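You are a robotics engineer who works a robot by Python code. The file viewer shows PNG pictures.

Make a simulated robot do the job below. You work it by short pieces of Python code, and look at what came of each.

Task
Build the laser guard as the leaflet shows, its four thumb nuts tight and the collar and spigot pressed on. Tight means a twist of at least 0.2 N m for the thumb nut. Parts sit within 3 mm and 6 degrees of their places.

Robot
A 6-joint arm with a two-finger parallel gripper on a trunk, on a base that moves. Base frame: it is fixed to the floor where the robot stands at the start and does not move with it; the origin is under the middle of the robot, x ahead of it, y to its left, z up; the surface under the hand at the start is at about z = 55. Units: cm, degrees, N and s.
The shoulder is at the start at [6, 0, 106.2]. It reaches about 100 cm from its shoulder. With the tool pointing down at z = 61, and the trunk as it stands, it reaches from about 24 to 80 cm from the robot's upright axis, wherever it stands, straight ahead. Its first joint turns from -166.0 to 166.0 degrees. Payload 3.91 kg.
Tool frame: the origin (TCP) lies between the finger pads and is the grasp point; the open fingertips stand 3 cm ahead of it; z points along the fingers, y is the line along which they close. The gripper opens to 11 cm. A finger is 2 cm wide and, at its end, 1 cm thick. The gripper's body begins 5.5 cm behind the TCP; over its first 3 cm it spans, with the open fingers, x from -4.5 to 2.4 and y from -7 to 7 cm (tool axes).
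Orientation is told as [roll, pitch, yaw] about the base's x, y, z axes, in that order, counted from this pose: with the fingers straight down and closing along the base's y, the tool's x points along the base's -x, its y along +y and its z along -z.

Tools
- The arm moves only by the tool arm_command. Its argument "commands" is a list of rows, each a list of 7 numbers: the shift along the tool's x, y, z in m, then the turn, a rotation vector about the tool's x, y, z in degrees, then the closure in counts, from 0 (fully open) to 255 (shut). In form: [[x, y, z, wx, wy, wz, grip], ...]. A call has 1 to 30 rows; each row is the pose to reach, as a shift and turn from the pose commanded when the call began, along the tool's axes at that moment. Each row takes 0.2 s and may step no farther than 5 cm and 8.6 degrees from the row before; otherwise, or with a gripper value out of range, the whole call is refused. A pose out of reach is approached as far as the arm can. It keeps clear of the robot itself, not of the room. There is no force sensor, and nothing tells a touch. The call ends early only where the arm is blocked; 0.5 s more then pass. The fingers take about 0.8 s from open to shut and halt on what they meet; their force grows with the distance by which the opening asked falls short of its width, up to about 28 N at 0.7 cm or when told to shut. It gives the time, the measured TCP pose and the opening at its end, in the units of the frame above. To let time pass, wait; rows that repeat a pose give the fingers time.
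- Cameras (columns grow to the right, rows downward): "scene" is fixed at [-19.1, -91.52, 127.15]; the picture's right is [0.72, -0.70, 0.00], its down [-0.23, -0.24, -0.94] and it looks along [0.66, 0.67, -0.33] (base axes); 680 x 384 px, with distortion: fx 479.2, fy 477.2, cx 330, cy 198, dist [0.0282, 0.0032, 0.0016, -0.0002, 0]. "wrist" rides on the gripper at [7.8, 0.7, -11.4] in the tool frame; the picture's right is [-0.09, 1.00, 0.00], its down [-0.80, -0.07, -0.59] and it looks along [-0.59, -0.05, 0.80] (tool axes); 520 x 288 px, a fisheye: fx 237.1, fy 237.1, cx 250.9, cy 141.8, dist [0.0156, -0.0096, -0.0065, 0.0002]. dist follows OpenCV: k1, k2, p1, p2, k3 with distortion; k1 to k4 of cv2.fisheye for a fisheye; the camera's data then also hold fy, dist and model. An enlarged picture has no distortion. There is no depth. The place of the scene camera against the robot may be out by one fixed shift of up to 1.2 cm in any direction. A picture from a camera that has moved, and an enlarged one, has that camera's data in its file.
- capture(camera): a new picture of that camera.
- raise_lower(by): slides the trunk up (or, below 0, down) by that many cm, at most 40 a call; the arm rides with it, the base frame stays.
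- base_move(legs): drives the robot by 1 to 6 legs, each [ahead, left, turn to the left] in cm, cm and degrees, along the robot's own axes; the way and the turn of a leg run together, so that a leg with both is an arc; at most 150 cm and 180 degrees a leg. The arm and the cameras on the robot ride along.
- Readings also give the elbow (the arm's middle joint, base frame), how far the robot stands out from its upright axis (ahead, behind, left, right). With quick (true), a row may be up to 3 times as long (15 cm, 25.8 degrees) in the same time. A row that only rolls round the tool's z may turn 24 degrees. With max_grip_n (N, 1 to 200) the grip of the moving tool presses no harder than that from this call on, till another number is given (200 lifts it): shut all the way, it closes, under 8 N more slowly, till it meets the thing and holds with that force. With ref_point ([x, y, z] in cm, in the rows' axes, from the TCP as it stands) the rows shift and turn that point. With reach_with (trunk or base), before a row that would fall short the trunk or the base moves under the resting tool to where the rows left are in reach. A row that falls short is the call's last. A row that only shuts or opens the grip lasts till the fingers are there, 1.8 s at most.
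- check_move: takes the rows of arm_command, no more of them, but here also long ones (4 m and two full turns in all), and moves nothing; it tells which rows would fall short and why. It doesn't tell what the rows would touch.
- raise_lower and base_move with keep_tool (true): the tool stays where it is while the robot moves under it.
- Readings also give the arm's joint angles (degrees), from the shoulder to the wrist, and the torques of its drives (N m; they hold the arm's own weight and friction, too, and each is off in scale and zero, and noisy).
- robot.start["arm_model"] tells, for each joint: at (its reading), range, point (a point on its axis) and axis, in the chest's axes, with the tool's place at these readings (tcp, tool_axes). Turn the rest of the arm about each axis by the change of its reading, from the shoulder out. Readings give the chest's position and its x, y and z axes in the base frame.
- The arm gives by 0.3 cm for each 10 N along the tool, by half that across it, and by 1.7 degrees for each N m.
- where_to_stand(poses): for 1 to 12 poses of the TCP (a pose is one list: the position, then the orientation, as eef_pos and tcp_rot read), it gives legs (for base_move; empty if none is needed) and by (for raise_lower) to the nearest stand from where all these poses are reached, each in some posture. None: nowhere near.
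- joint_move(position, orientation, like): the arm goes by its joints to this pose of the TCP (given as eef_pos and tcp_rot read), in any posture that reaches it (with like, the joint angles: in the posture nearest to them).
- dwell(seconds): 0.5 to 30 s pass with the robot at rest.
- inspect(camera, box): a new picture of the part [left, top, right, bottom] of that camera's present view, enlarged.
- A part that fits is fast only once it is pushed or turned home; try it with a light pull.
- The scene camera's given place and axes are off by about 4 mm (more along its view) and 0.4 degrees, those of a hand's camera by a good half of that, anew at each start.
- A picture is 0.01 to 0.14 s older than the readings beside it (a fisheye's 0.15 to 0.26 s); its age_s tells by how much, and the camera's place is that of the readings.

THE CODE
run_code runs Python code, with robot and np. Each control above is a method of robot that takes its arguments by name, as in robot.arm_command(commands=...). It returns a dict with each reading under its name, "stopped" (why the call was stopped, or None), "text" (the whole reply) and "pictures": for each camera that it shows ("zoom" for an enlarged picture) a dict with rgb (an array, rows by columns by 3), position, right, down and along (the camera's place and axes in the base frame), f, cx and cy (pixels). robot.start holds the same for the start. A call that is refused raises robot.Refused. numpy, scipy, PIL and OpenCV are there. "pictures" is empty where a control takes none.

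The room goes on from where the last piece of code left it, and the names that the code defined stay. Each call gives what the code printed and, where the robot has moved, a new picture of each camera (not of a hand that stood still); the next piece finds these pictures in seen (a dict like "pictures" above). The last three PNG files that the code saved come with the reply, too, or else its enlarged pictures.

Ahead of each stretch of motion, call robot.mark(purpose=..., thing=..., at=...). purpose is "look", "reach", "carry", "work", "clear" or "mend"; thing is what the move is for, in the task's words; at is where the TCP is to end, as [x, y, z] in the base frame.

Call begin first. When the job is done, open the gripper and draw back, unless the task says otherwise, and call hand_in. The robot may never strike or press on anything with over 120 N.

Request:
begin()

```text
The code runs in /workdir/runs/start0.
time: 0.0
eef_pos: [38.53, 30.97, 113.02]
tcp_rot: [-0.1, 0.0, 0.0]
finger_gap: 10.99
joint angles: [-51.9, 21.3, 0.0, 84.3, 0.0, 74.4, 51.9]
joint torques: [-0.59, -9.87, -1.39, -8.48, -0.7, -0.04, 0.11]
elbow: [12.69, 8.59, 148.18]
trunk travel left (down, up): [-47.7, 6.3]
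robot x, y, heading: [0.24, -0.02, 0.1]
stands out: [43.6, 28.0, 40.2, 28.0]
chest position: [-0.06, 0.13, 106.23]
chest axes: [[1.0, 0.0, -0.0004], [0.0, 1.0, -0.001], [0.0004, 0.001, 1.0]]
at 0 s; pictures: scene, wrist
```

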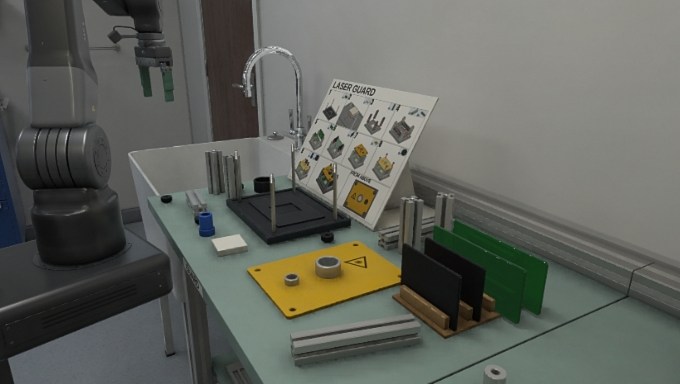

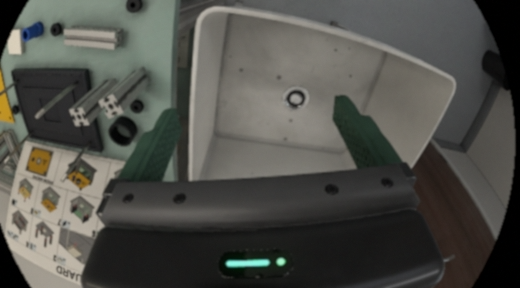

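```python
print(robot.start.keys())
for k,v in robot.start.items():
    if k!='pictures': print(k, v)
for k,v in robot.start['pictures'].items():
    print(k, {a:b for a,b in v.items() if a!='rgb'})
r=robot.inspect(camera='scene', box=[285,70,445,230])
print(r['text']); print(r['pictures'].keys(), r['pictures']['zoom']['rgb'].shape)
```

```text
dict_keys(['stopped', 'text', 'time', 'eef_pos', 'tcp_rot', 'finger_gap', 'joint angles', 'joint torques', 'elbow', 'trunk travel left (down, up)', 'robot x, y, heading', 'stands out', 'chest position', 'chest axes', 'pictures', 'arm_model'])
stopped None
text time: 0.0
eef_pos: [38.53, 30.97, 113.02]
tcp_rot: [-0.1, 0.0, 0.0]
finger_gap: 10.99
joint angles: [-51.9, 21.3, 0.0, 84.3, 0.0, 74.4, 51.9]
joint torques: [-0.59, -9.87, -1.39, -8.48, -0.7, -0.04, 0.11]
elbow: [12.69, 8.59, 148.18]
trunk travel left (down, up): [-47.7, 6.3]
robot x, y, heading: [0.24, -0.02, 0.1]
stands out: [43.6, 28.0, 40.2, 28.0]
chest position: [-0.06, 0.13, 106.23]
chest axes: [[1.0, 0.0, -0.0004], [0.0, 1.0, -0.001], [0.0004, 0.001, 1.0]]
time 0.0
eef_pos [38.53, 30.97, 113.02]
tcp_rot [-0.1, 0.0, 0.0]
finger_gap 10.99
joint angles [-51.9, 21.3, 0.0, 84.3, 0.0, 74.4, 51.9]
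joint torques [-0.59, -9.87, -1.39, -8.48, -0.7, -0.04, 0.11]
elbow [12.69, 8.59, 148.18]
trunk travel left (down, up) [-47.7, 6.3]
robot x, y, heading [0.24, -0.02, 0.1]
stands out [43.6, 28.0, 40.2, 28.0]
chest position [-0.06, 0.13, 106.23]
chest axes [[1.0, 0.0, -0.0004], [0.0, 1.0, -0.001], [0.0004, 0.001, 1.0]]
arm_model {'at': [-51.87, 21.34, 0.0, 84.26, 0.0, 74.4, 51.87], 'range': [[-164.0, 164.0], [-84.0, 118.0], [0.0, 0.0], [2.0, 152.0], [-164.0, 164.0], [-115.0, 115.0], [-172.0, 172.0]], 'point': [[5.97, -0.09, -17.99], [5.96, -0.1, 0.01], [8.86, 3.58, 12.03], [12.73, 8.5, 41.9], [18.76, 16.18, 33.99], [38.44, 30.71, 27.43], [38.44, 30.72, 20.43]], 'axis': [[0.0004, 0.001, -1.0], [-0.7866, 0.6175, 0.0003], [0.0, 0.0, 0.0], [-0.7866, 0.6175, 0.0003], [0.5948, 0.7579, -0.2681], [-0.7866, 0.6175, 0.0002], [0.0004, 0.0009, -1.0]], 'slides': [False, False, False, False, False, False, False], 'tcp': [38.45, 30.73, 6.93], 'tool_axes': [[-1.0, 0.0, -0.0004], [0.0, 1.0, 0.0009], [0.0004, 0.0009, -1.0]]}
scene {'position': array([-19.1 , -91.52, 127.15]), 'right': array([ 0.7151, -0.699 ,  0.    ]), 'down': array([-0.2341, -0.2395, -0.9422]), 'along': array([ 0.6586,  0.6738, -0.3349]), 'f': 479.2, 'cx': 330.0, 'cy': 198.0, 'fy': 477.2, 'dist': array([ 0.0282,  0.0032,  0.0016, -0.0002,  0.    ]), 'model': 'radial', 'age_s': 0.042}
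wrist {'position': array([ 30.71,  31.57, 124.49]), 'right': array([ 0.0866,  0.9962, -0.0011]), 'down': array([ 0.8012, -0.069 ,  0.5945]), 'along': array([ 0.5921, -0.0523, -0.8042]), 'f': 237.1, 'cx': 250.9, 'cy': 141.8, 'fy': 237.1, 'dist': array([ 0.0156, -0.0096, -0.0065,  0.0002]), 'model': 'fisheye', 'age_s': 0.203}
2.40 times; it has an f, cx and cy of its own
dict_keys(['zoom']) (385, 680, 3)
at 0 s; pictures: 002_zoom.png
```

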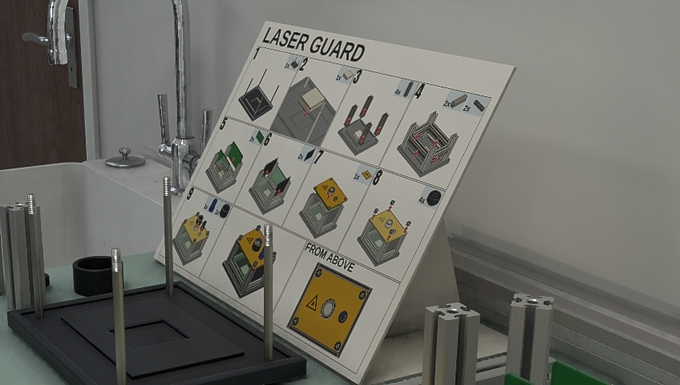

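```python
from PIL import Image
import cv2
def zoom(cam, box, name=None, scale=1):
    r=robot.inspect(camera=cam, box=[float(b) if False else int(b) for b in box])
    p=r['pictures']['zoom']
    if name:
        im=Image.fromarray(p['rgb'])
        if scale!=1: im=im.resize((int(im.width*scale),int(im.height*scale)),Image.LANCZOS)
        im.save(name)
    return p
z1=zoom('scene',[316,88,376,136],'a.png',2)
z2=zoom('scene',[360,95,430,150],'b.png',2)
z3=zoom('scene',[300,125,370,170],'c.png',2)
print({a:b for a,b in z1.items() if a!='rgb'})
```

```text
{'position': array([-19.1 , -91.52, 127.15]), 'right': array([ 0.7151, -0.699 ,  0.    ]), 'down': array([-0.2341, -0.2395, -0.9422]), 'along': array([ 0.6586,  0.6738, -0.3349]), 'f': 3830.0, 'cx': 211.9, 'cy': 882.1, 'age_s': 0.042}
at 0 s; pictures: a.png, b.png, c.png
```

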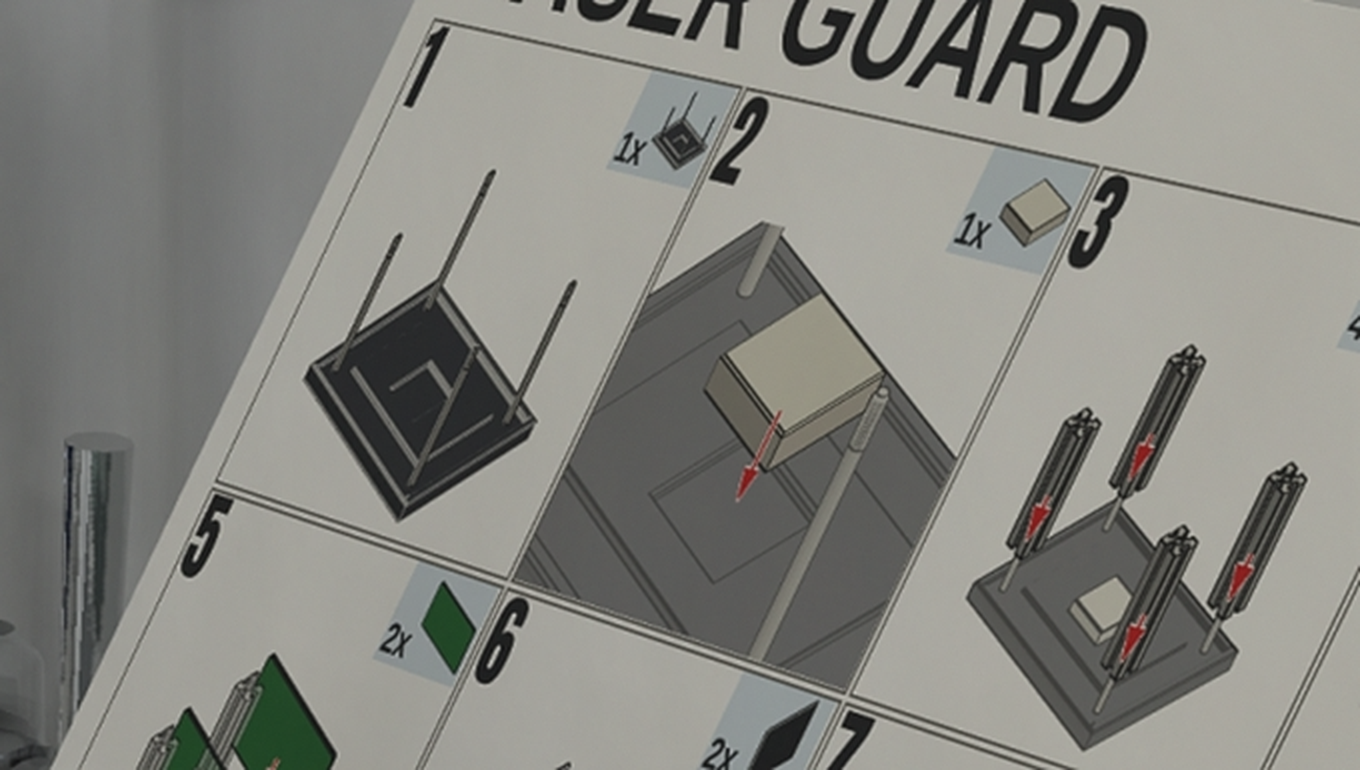

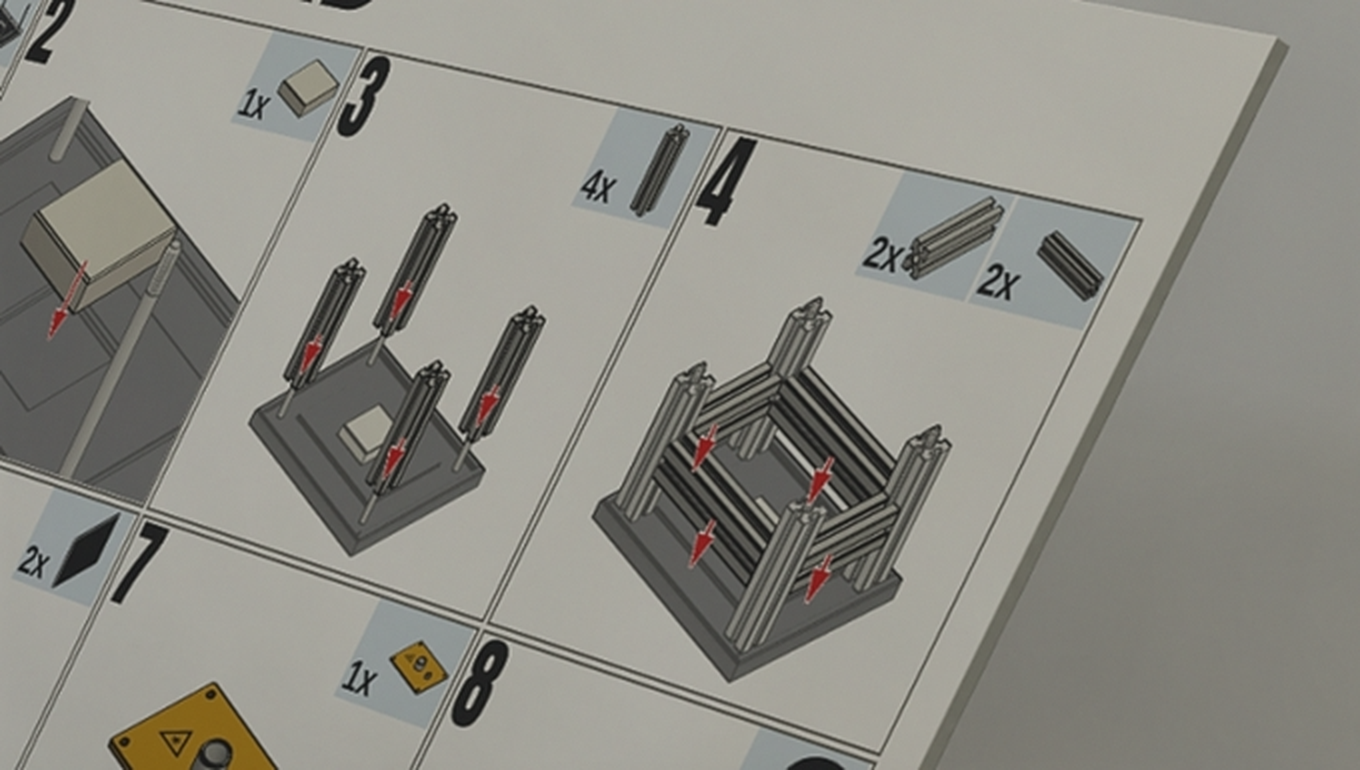

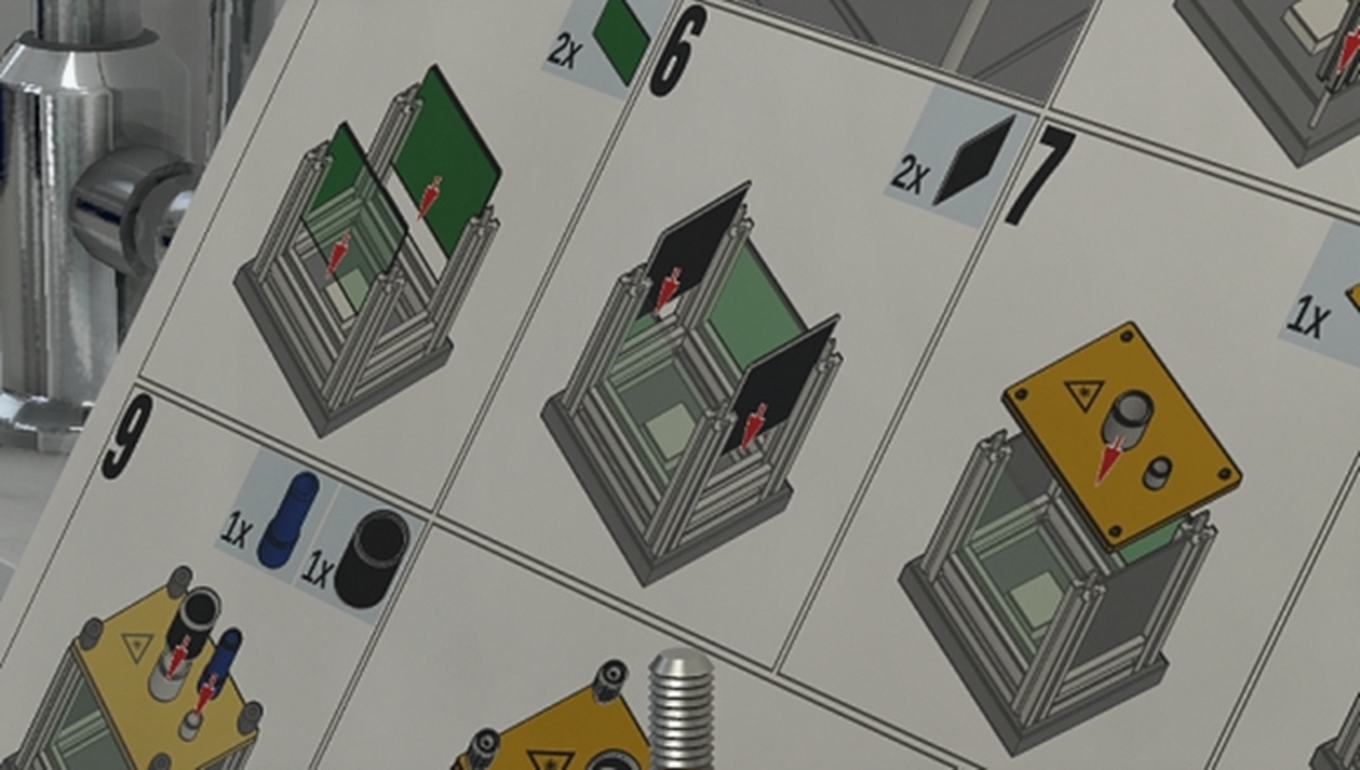

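```python
z1=zoom('scene',[345,135,415,180],'a.png',2)
z2=zoom('scene',[285,148,365,198],'b.png',2)
z3=zoom('scene',[325,168,405,225],'c.png',2)
```

```text
at 0 s; pictures: a.png, b.png, c.png
```

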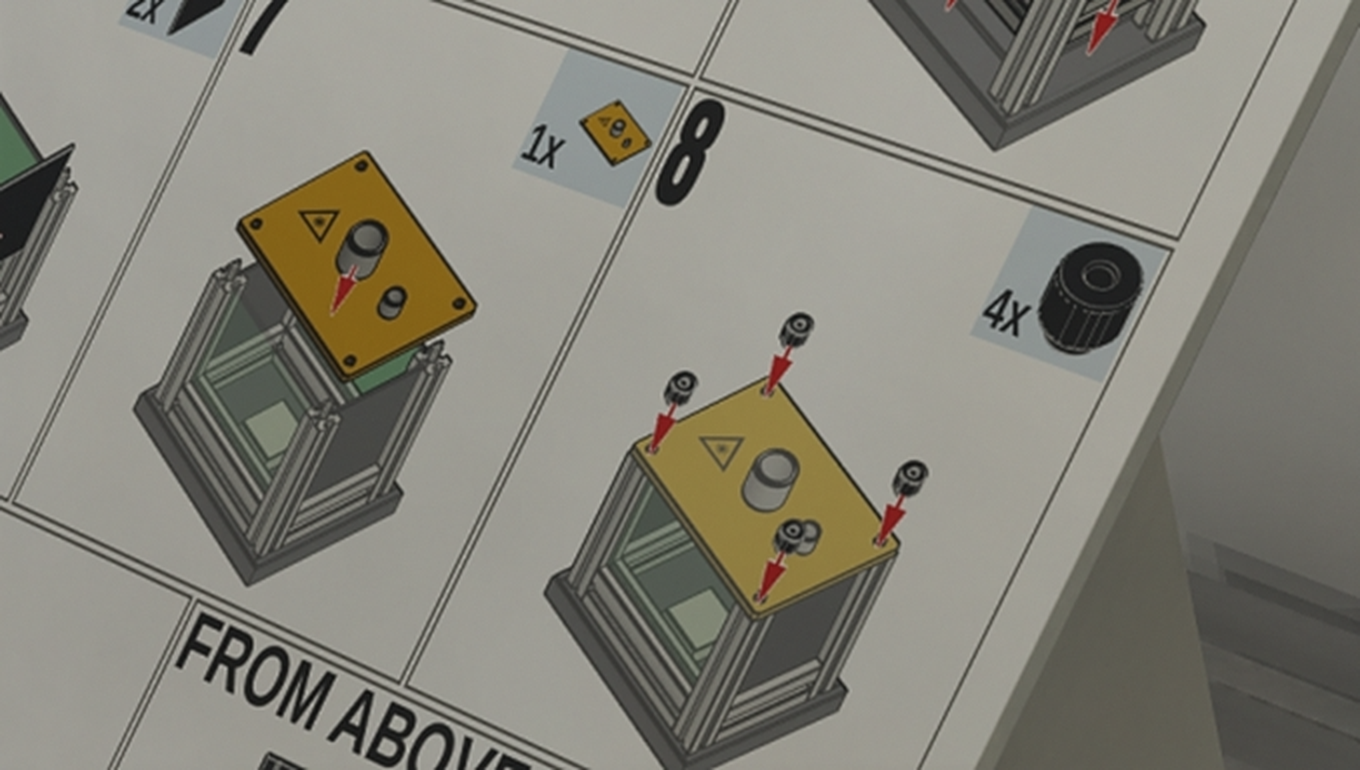

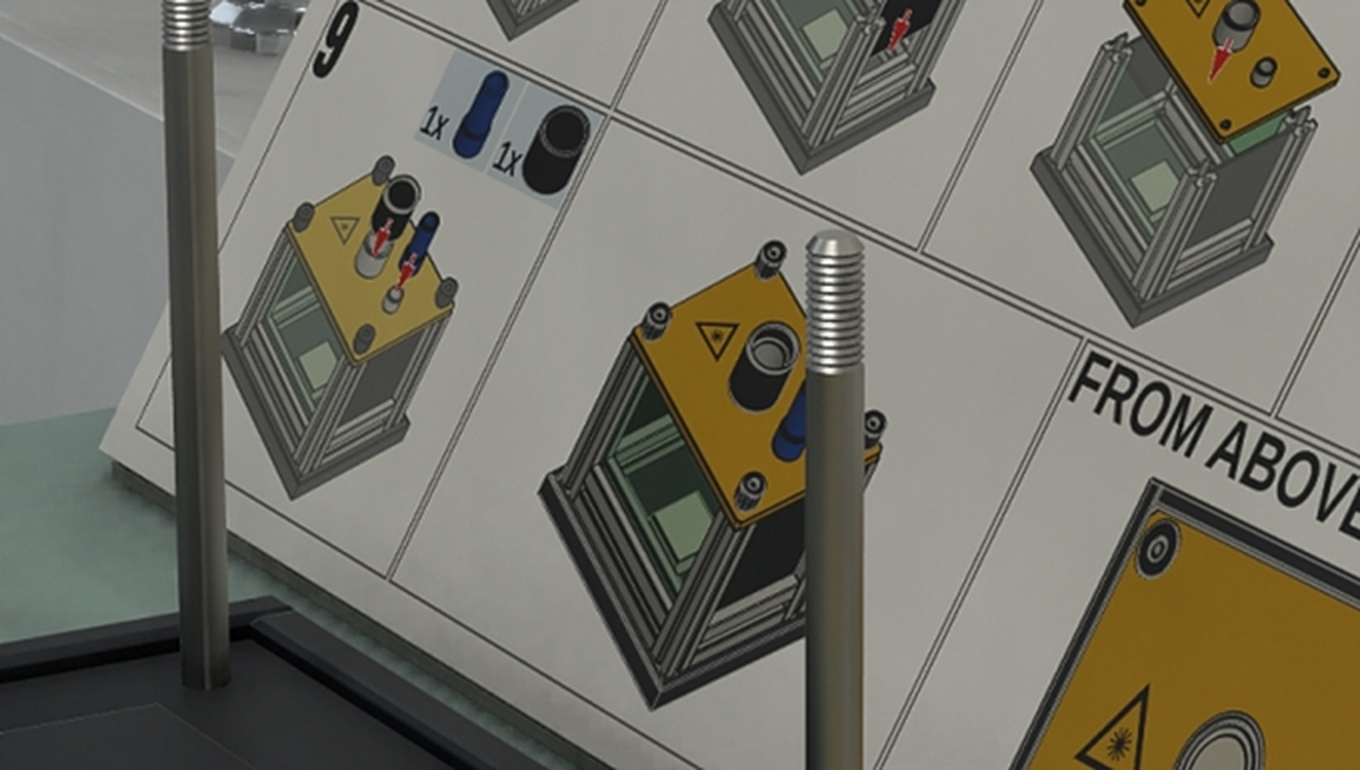

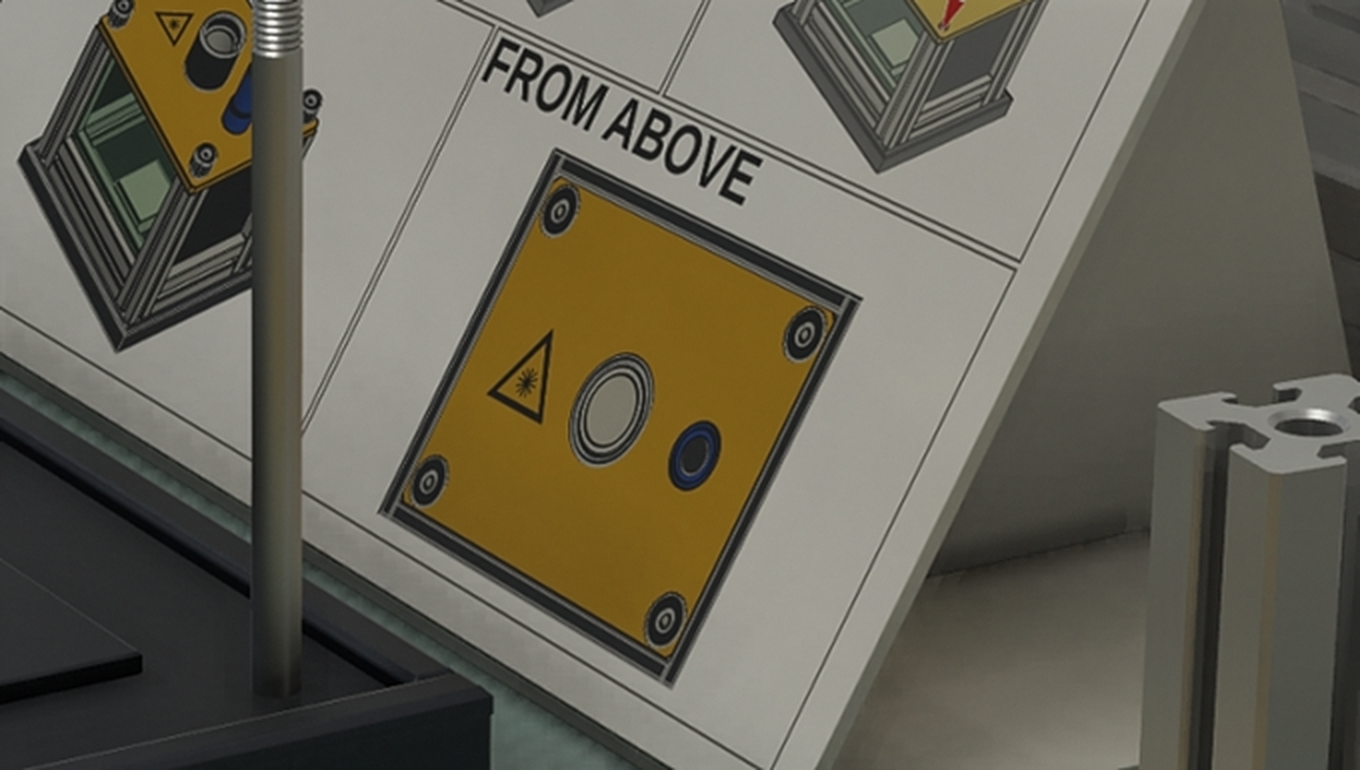

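```python
z1=zoom('scene',[150,140,290,260],'a.png',2)
z2=zoom('scene',[210,140,370,260],'b.png',2)
z3=zoom('scene',[370,180,560,340],'c.png',2)
```

```text
at 0 s; pictures: a.png, b.png, c.png
```

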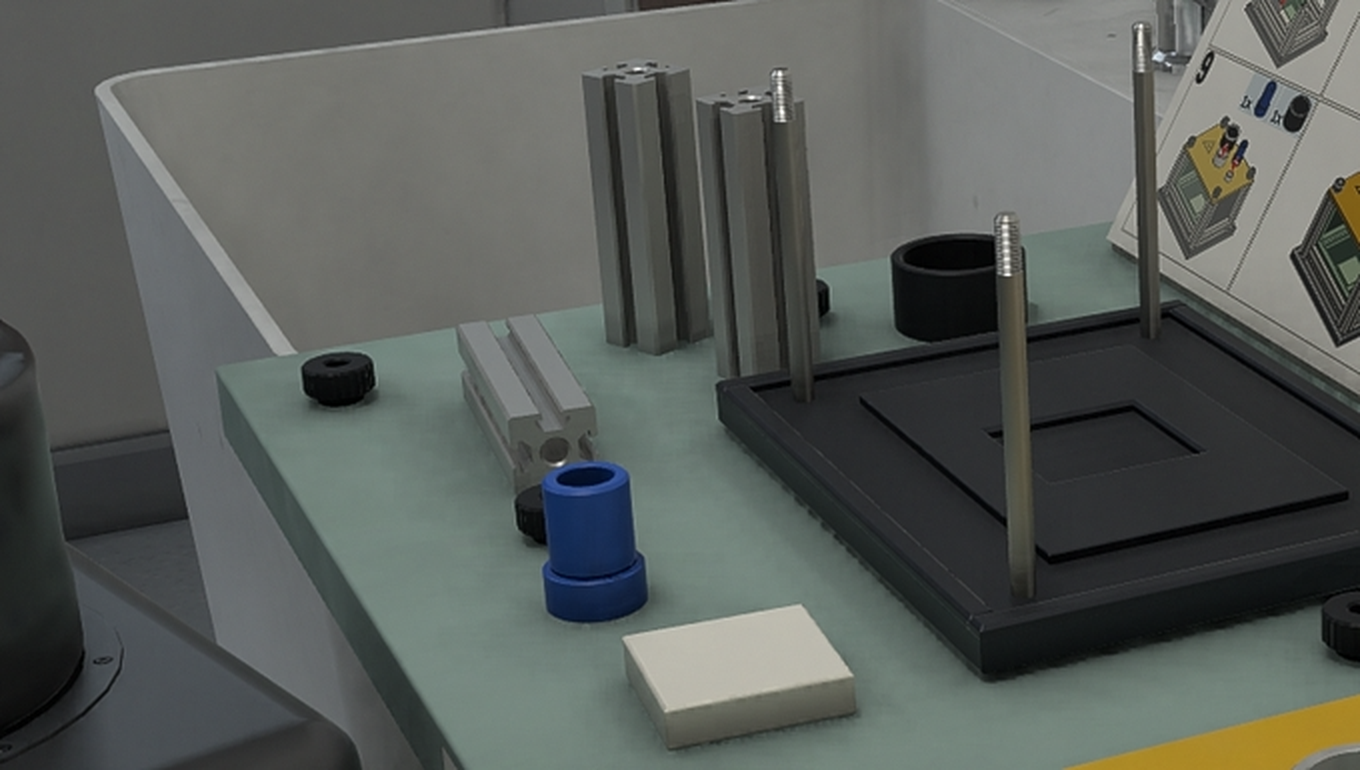

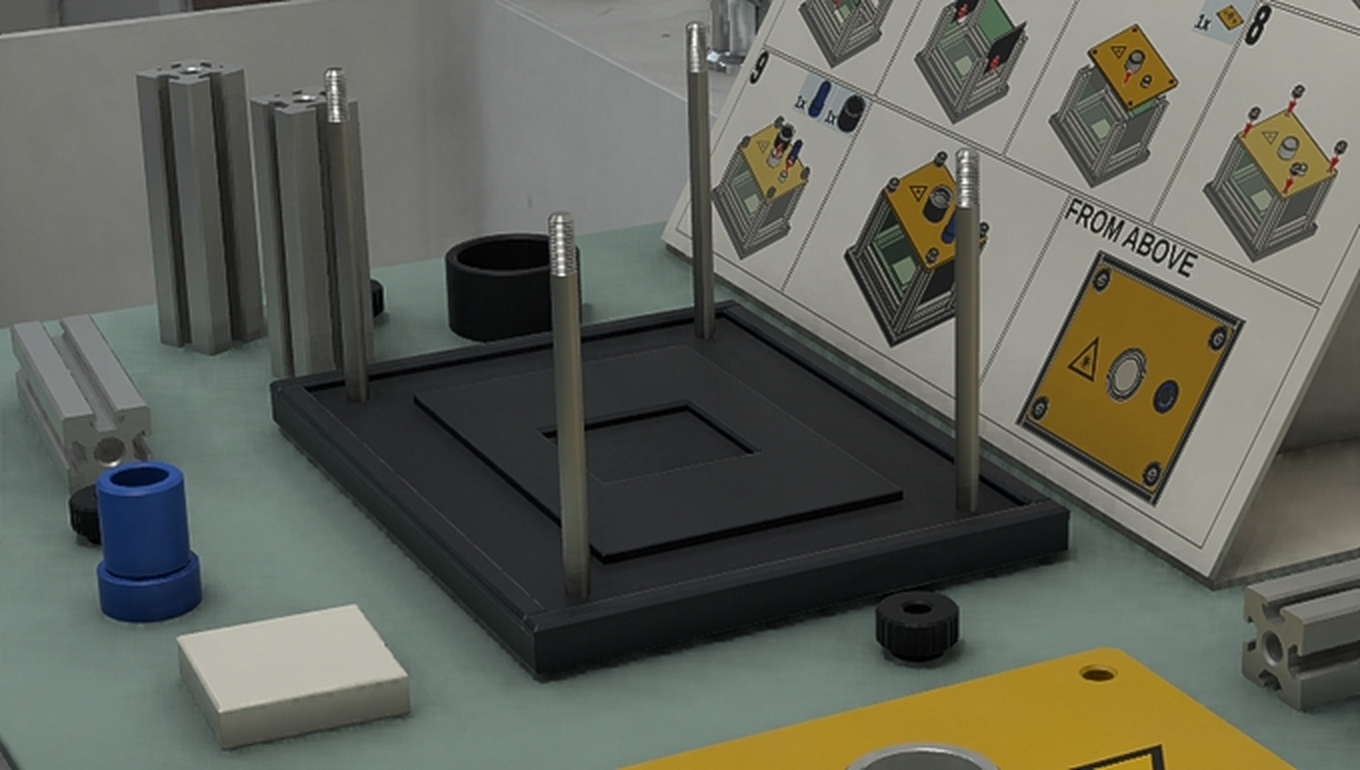

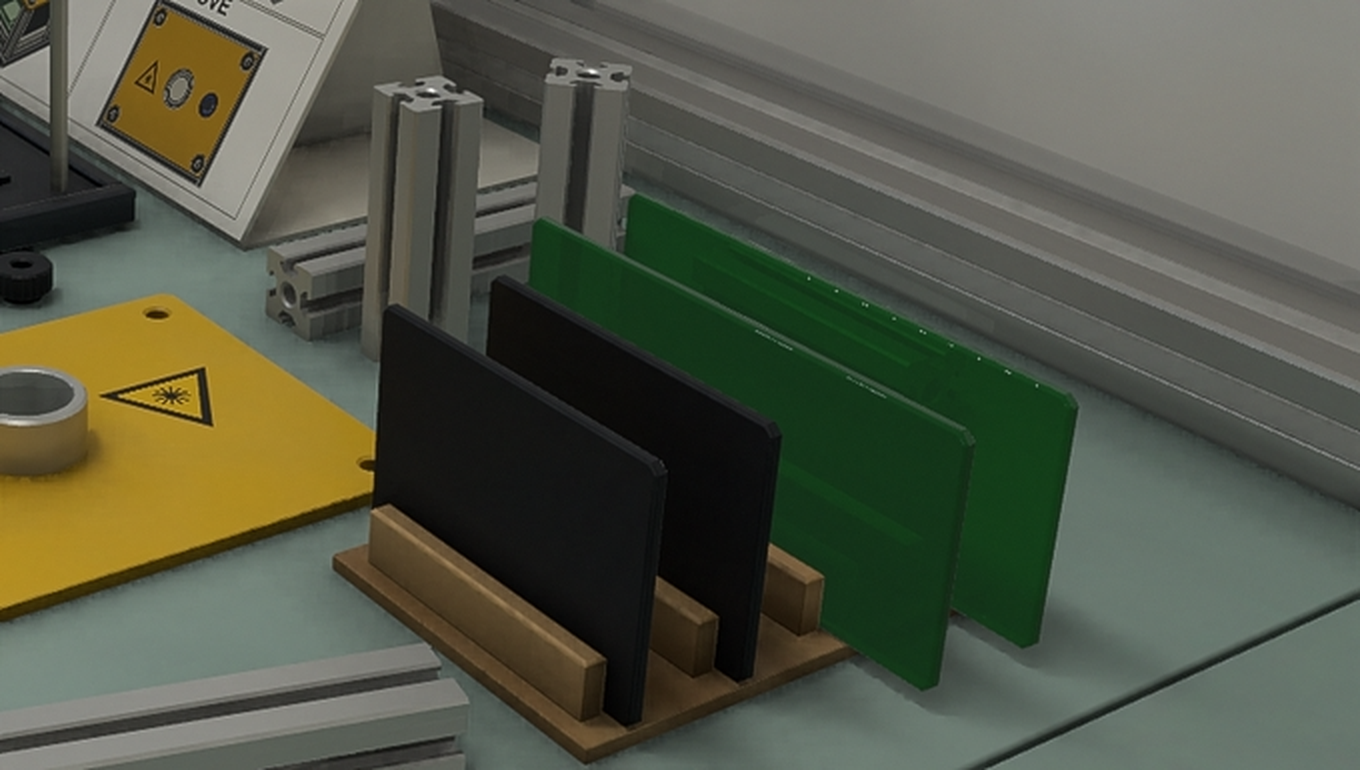

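```python
z1=zoom('scene',[230,230,430,380],'a.png',2)
z2=zoom('scene',[380,270,620,384],'b.png',2)
z3=zoom('wrist',[0,0,200,170],'c.png',2)
```

```text
at 0 s; pictures: a.png, b.png, c.png
```

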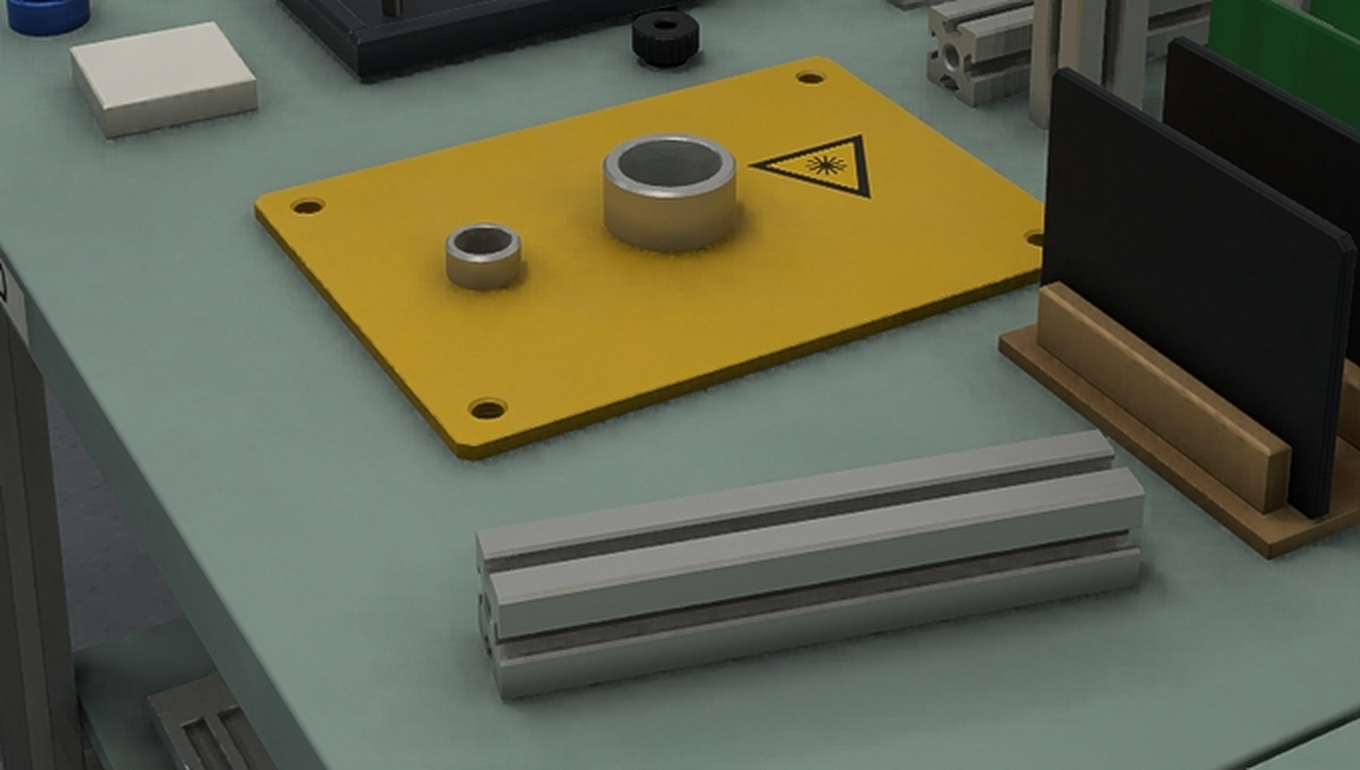

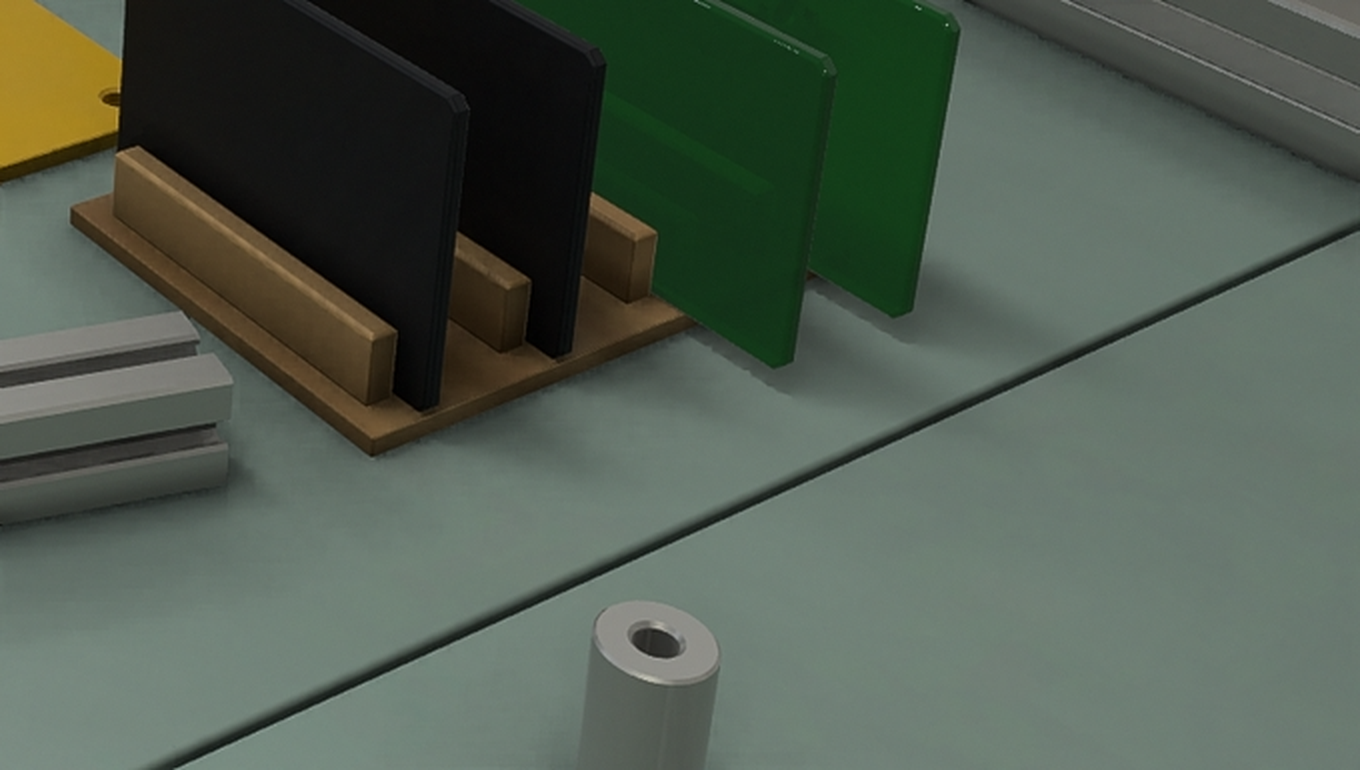

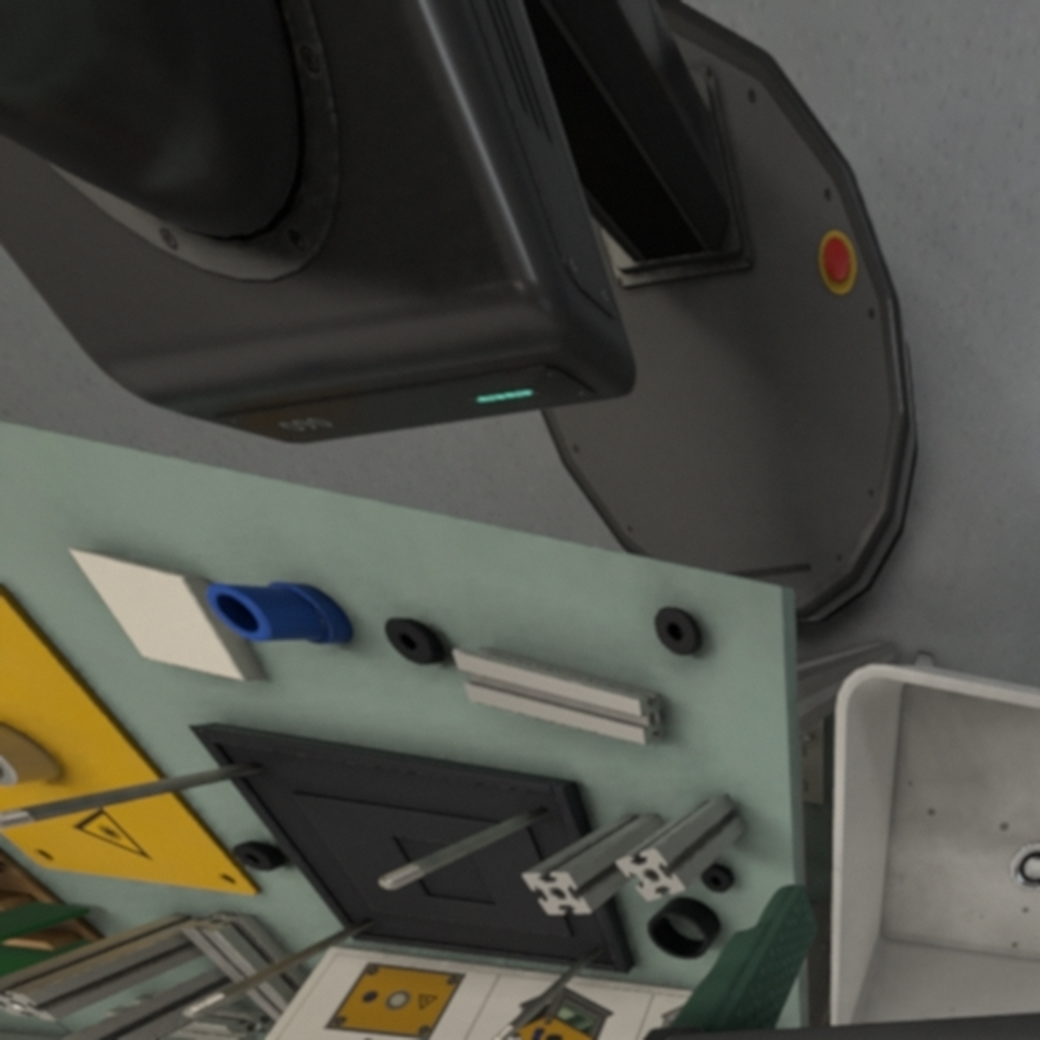

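```python
from scipy.spatial.transform import Rotation as Rot
from scipy.optimize import least_squares
np.set_printoptions(precision=3, suppress=True, linewidth=160)
def cam_R(p): return np.array([p['right'],p['down'],p['along']],float)
def ray(p,u,v):
    x=(u-p['cx'])/p['f']; y=(v-p['cy'])/p.get('fy',p['f'])
    m=p.get('model')
    if m=='fisheye':
        td=np.hypot(x,y); k=p['dist']; t=td
        for _ in range(20):
            t=td/(1+k[0]*t**2+k[1]*t**4+k[2]*t**6+k[3]*t**8)
        d=np.array([x/td*np.sin(t),y/td*np.sin(t),np.cos(t)]) if td>1e-9 else np.array([0,0,1.])
    elif m=='radial':
        q=cv2.undistortPoints(np.array([[[x,y]]],float),np.eye(3),np.array(p['dist'],float))[0,0]
        d=np.array([q[0],q[1],1.])
    else: d=np.array([x,y,1.])
    d=cam_R(p).T@d
    return np.array(p['position'],float), d/np.linalg.norm(d)
def proj(p,P):
    P=np.atleast_2d(P).astype(float)
    c=(P-p['position'])@cam_R(p).T
    m=p.get('model')
    if m=='fisheye':
        r=np.hypot(c[:,0],c[:,1]); t=np.arctan2(r,c[:,2]); k=p['dist']
        td=t*(1+k[0]*t**2+k[1]*t**4+k[2]*t**6+k[3]*t**8)
        x=c[:,0]/r*td; y=c[:,1]/r*td
    else:
        x=c[:,0]/c[:,2]; y=c[:,1]/c[:,2]
        if m=='radial':
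            k1,k2,p1,p2,k3=p['dist']; r2=x*x+y*y; s=1+k1*r2+k2*r2**2+k3*r2**3
            x,y=x*s+2*p1*x*y+p2*(r2+2*x*x), y*s+p1*(r2+2*y*y)+2*p2*x*y
    return np.stack([p['cx']+p['f']*x,p['cy']+p.get('fy',p['f'])*y],1)
def onz(p,u,v,z):
    o,d=ray(p,u,v); return o+d*(z-o[2])/d[2]
def tri(*rays):
    A=np.zeros((3,3));b=np.zeros(3)
    for o,d in rays:
        M=np.eye(3)-np.outer(d,d);A+=M;b+=M@o
    P=np.linalg.solve(A,b)
    return P,[float(np.linalg.norm(np.cross(P-o,d))) for o,d in rays]
def up(p,s=2):
    q=dict(p); im=Image.fromarray(p['rgb']); im=im.resize((im.width*s,im.height*s),Image.LANCZOS)
    q['rgb']=np.array(im); q['f']=p['f']*s; q['cx']=(p['cx']+.5)*s-.5; q['cy']=(p['cy']+.5)*s-.5
    if 'fy' in p: q['fy']=p['fy']*s
    return q
def Z(cam,box,name=None,s=2):
    q=up(zoom(cam,box),s)
    if name: Image.fromarray(q['rgb']).save(name)
    return q
w0=up(z3)
s_a=Z('scene',[365,185,475,260],'a.png')
w1=Z('wrist',[0,40,130,150],'b.png')
print({a:b for a,b in w0.items() if a!='rgb'})
print({a:b for a,b in w1.items() if a!='rgb'})
print({a:b for a,b in s_a.items() if a!='rgb'})
```

```text
{'position': array([ 30.71,  31.57, 124.49]), 'right': array([ 0.087,  0.996, -0.001]), 'down': array([ 0.801, -0.069,  0.595]), 'along': array([ 0.592, -0.052, -0.804]), 'f': 443.0, 'cx': 950.1, 'cy': 950.1, 'age_s': 0.203}
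{'position': array([ 30.71,  31.57, 124.49]), 'right': array([ 0.087,  0.996, -0.001]), 'down': array([ 0.801, -0.069,  0.595]), 'along': array([ 0.592, -0.052, -0.804]), 'f': 472.0, 'cx': 1012.5, 'cy': 1012.5, 'age_s': 0.203}
{'position': array([-19.1 , -91.52, 127.15]), 'right': array([ 0.715, -0.699,  0.   ]), 'down': array([-0.234, -0.239, -0.942]), 'along': array([ 0.659,  0.674, -0.335]), 'f': 4904.4, 'cx': -238.9, 'cy': 134.1, 'age_s': 0.042}
at 0 s; pictures: a.png, b.png
```

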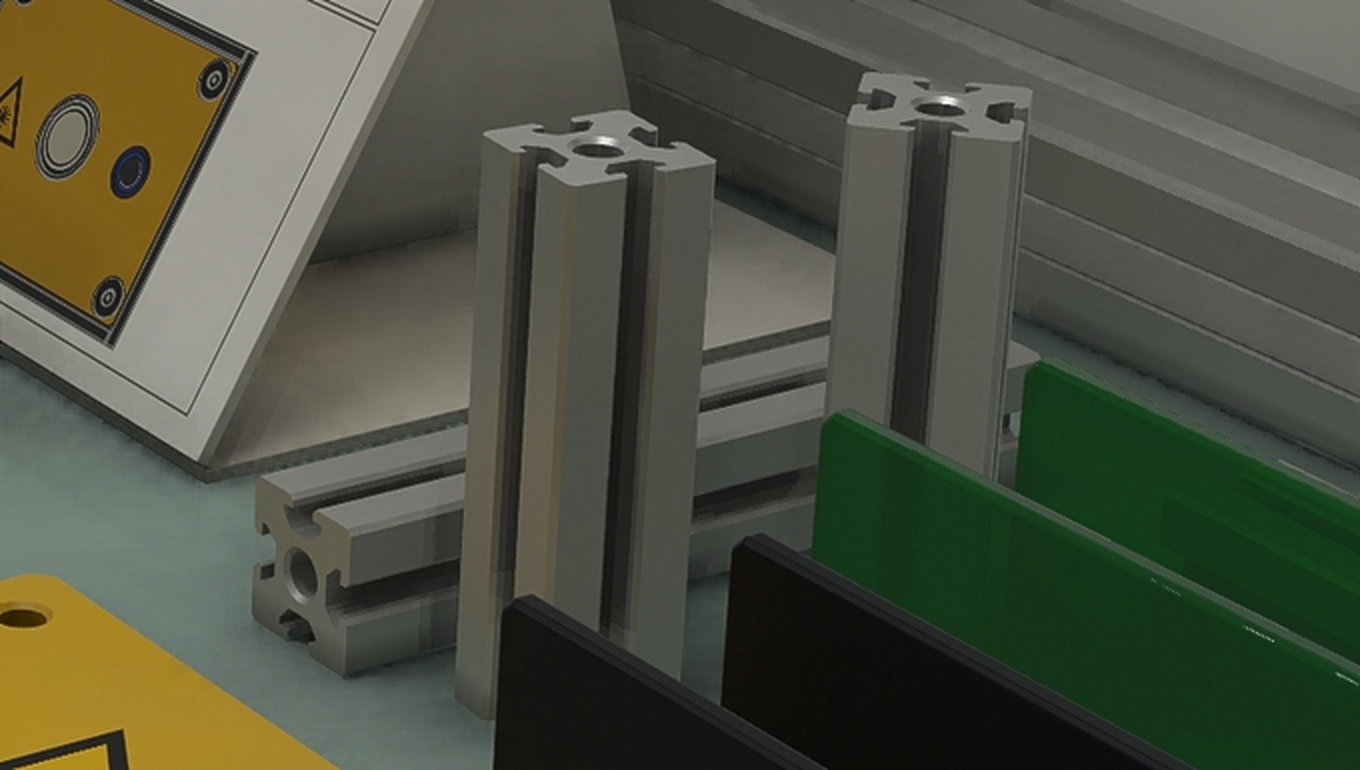

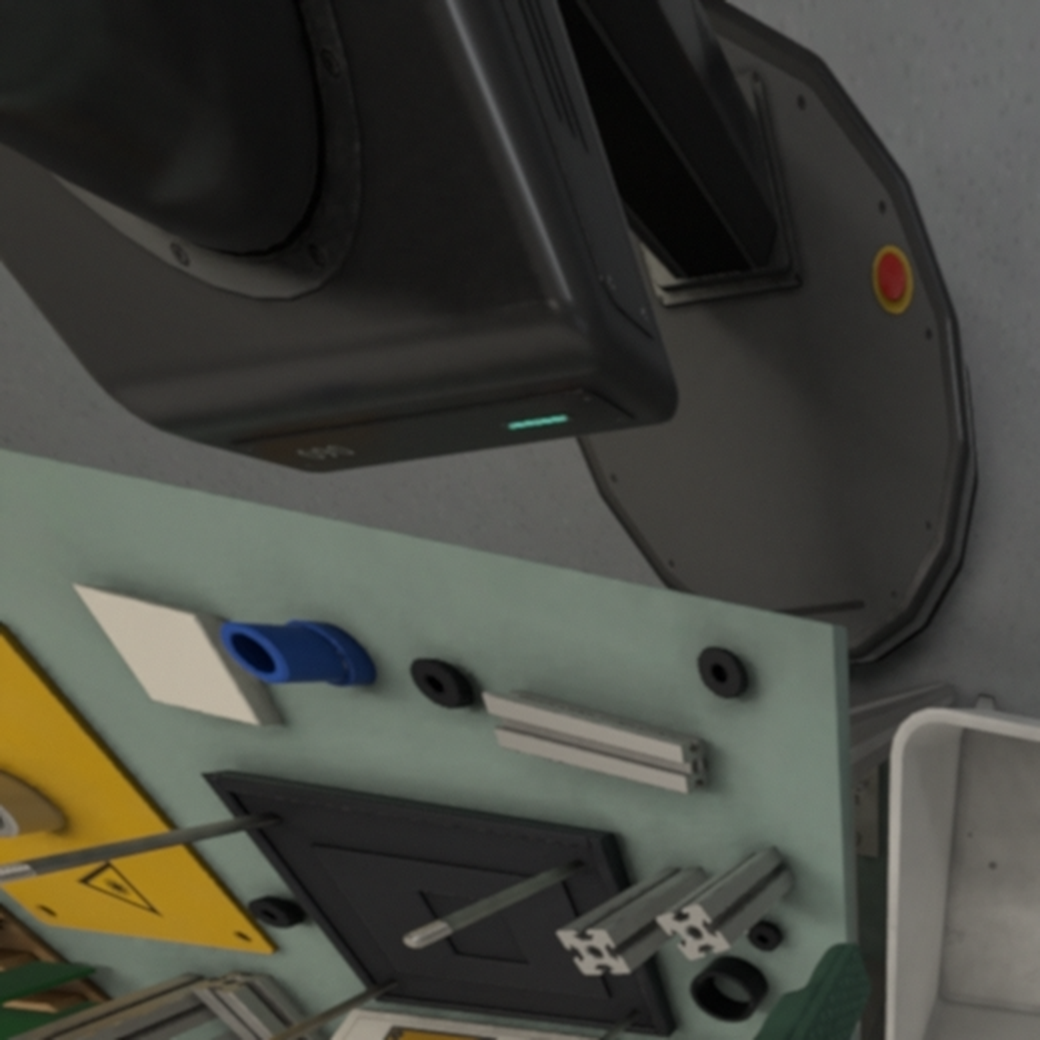

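```python
sL=Z('scene',[150,140,290,260]); sB=Z('scene',[210,140,370,260]); sR=Z('scene',[370,180,560,340]); sN=Z('scene',[230,230,430,380])
pairs={'nut1 top':((sL,338,362),(w1,717,671)),
'spigot top':((sL,585,476),(w1,253,655)),
'table corner':((sL,216,367),(w1,836,626)),
'rod FL top':((sL,779,70),(w1,409,941)),
'post1 top':((sL,638,70),(w1,694,931)),
'post2 top':((sL,751,99),(w1,594,952)),
'tile corner':((sL,623,636),(w1,74,585)),
'tile corner2':((sL,803,604),(w1,255,724)),
'nut4':((sB,917,607),(w1,270,911)),
'lid hole':((sB,1098,672),(w1,243,936)),
'base corner':((sB,535,632),(w1,203,775)),
}
for k,(a,b) in pairs.items(): print(k,*tri(ray(*a),ray(*b)))
```

```text
nut1 top [29.207 13.669 88.933] [0.3260382481049563, 0.3260382481049658]
spigot top [26.28  -9.791 91.872] [0.49730593012654634, 0.4973059301265391]
table corner [27.623 21.058 87.22 ] [0.328564488966167, 0.3285644889661622]
rod FL top [ 39.522  -1.771 101.444] [0.4961364865161884, 0.4961364865162229]
post1 top [41.636 11.476 98.598] [0.3640439730993056, 0.36404397309930514]
post2 top [42.393  4.728 98.625] [0.4423717689850312, 0.44237176898501573]
tile corner [ 22.46  -18.219  90.323] [0.557334145682597, 0.5573341456825875]
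tile corner2 [ 29.204 -17.112  88.908] [0.4668626813299553, 0.4668626813299522]
nut4 [ 41.25  -29.294  88.93 ] [0.3320963917605422, 0.33209639176055317]
lid hole [ 43.287 -35.115  88.122] [0.45122016995727227, 0.4512201699572507]
base corner [ 31.561 -23.084  89.236] [0.5381509827356052, 0.5381509827355877]
at 0 s; pictures: 018_zoom.png, 019_zoom.png, 020_zoom.png
```

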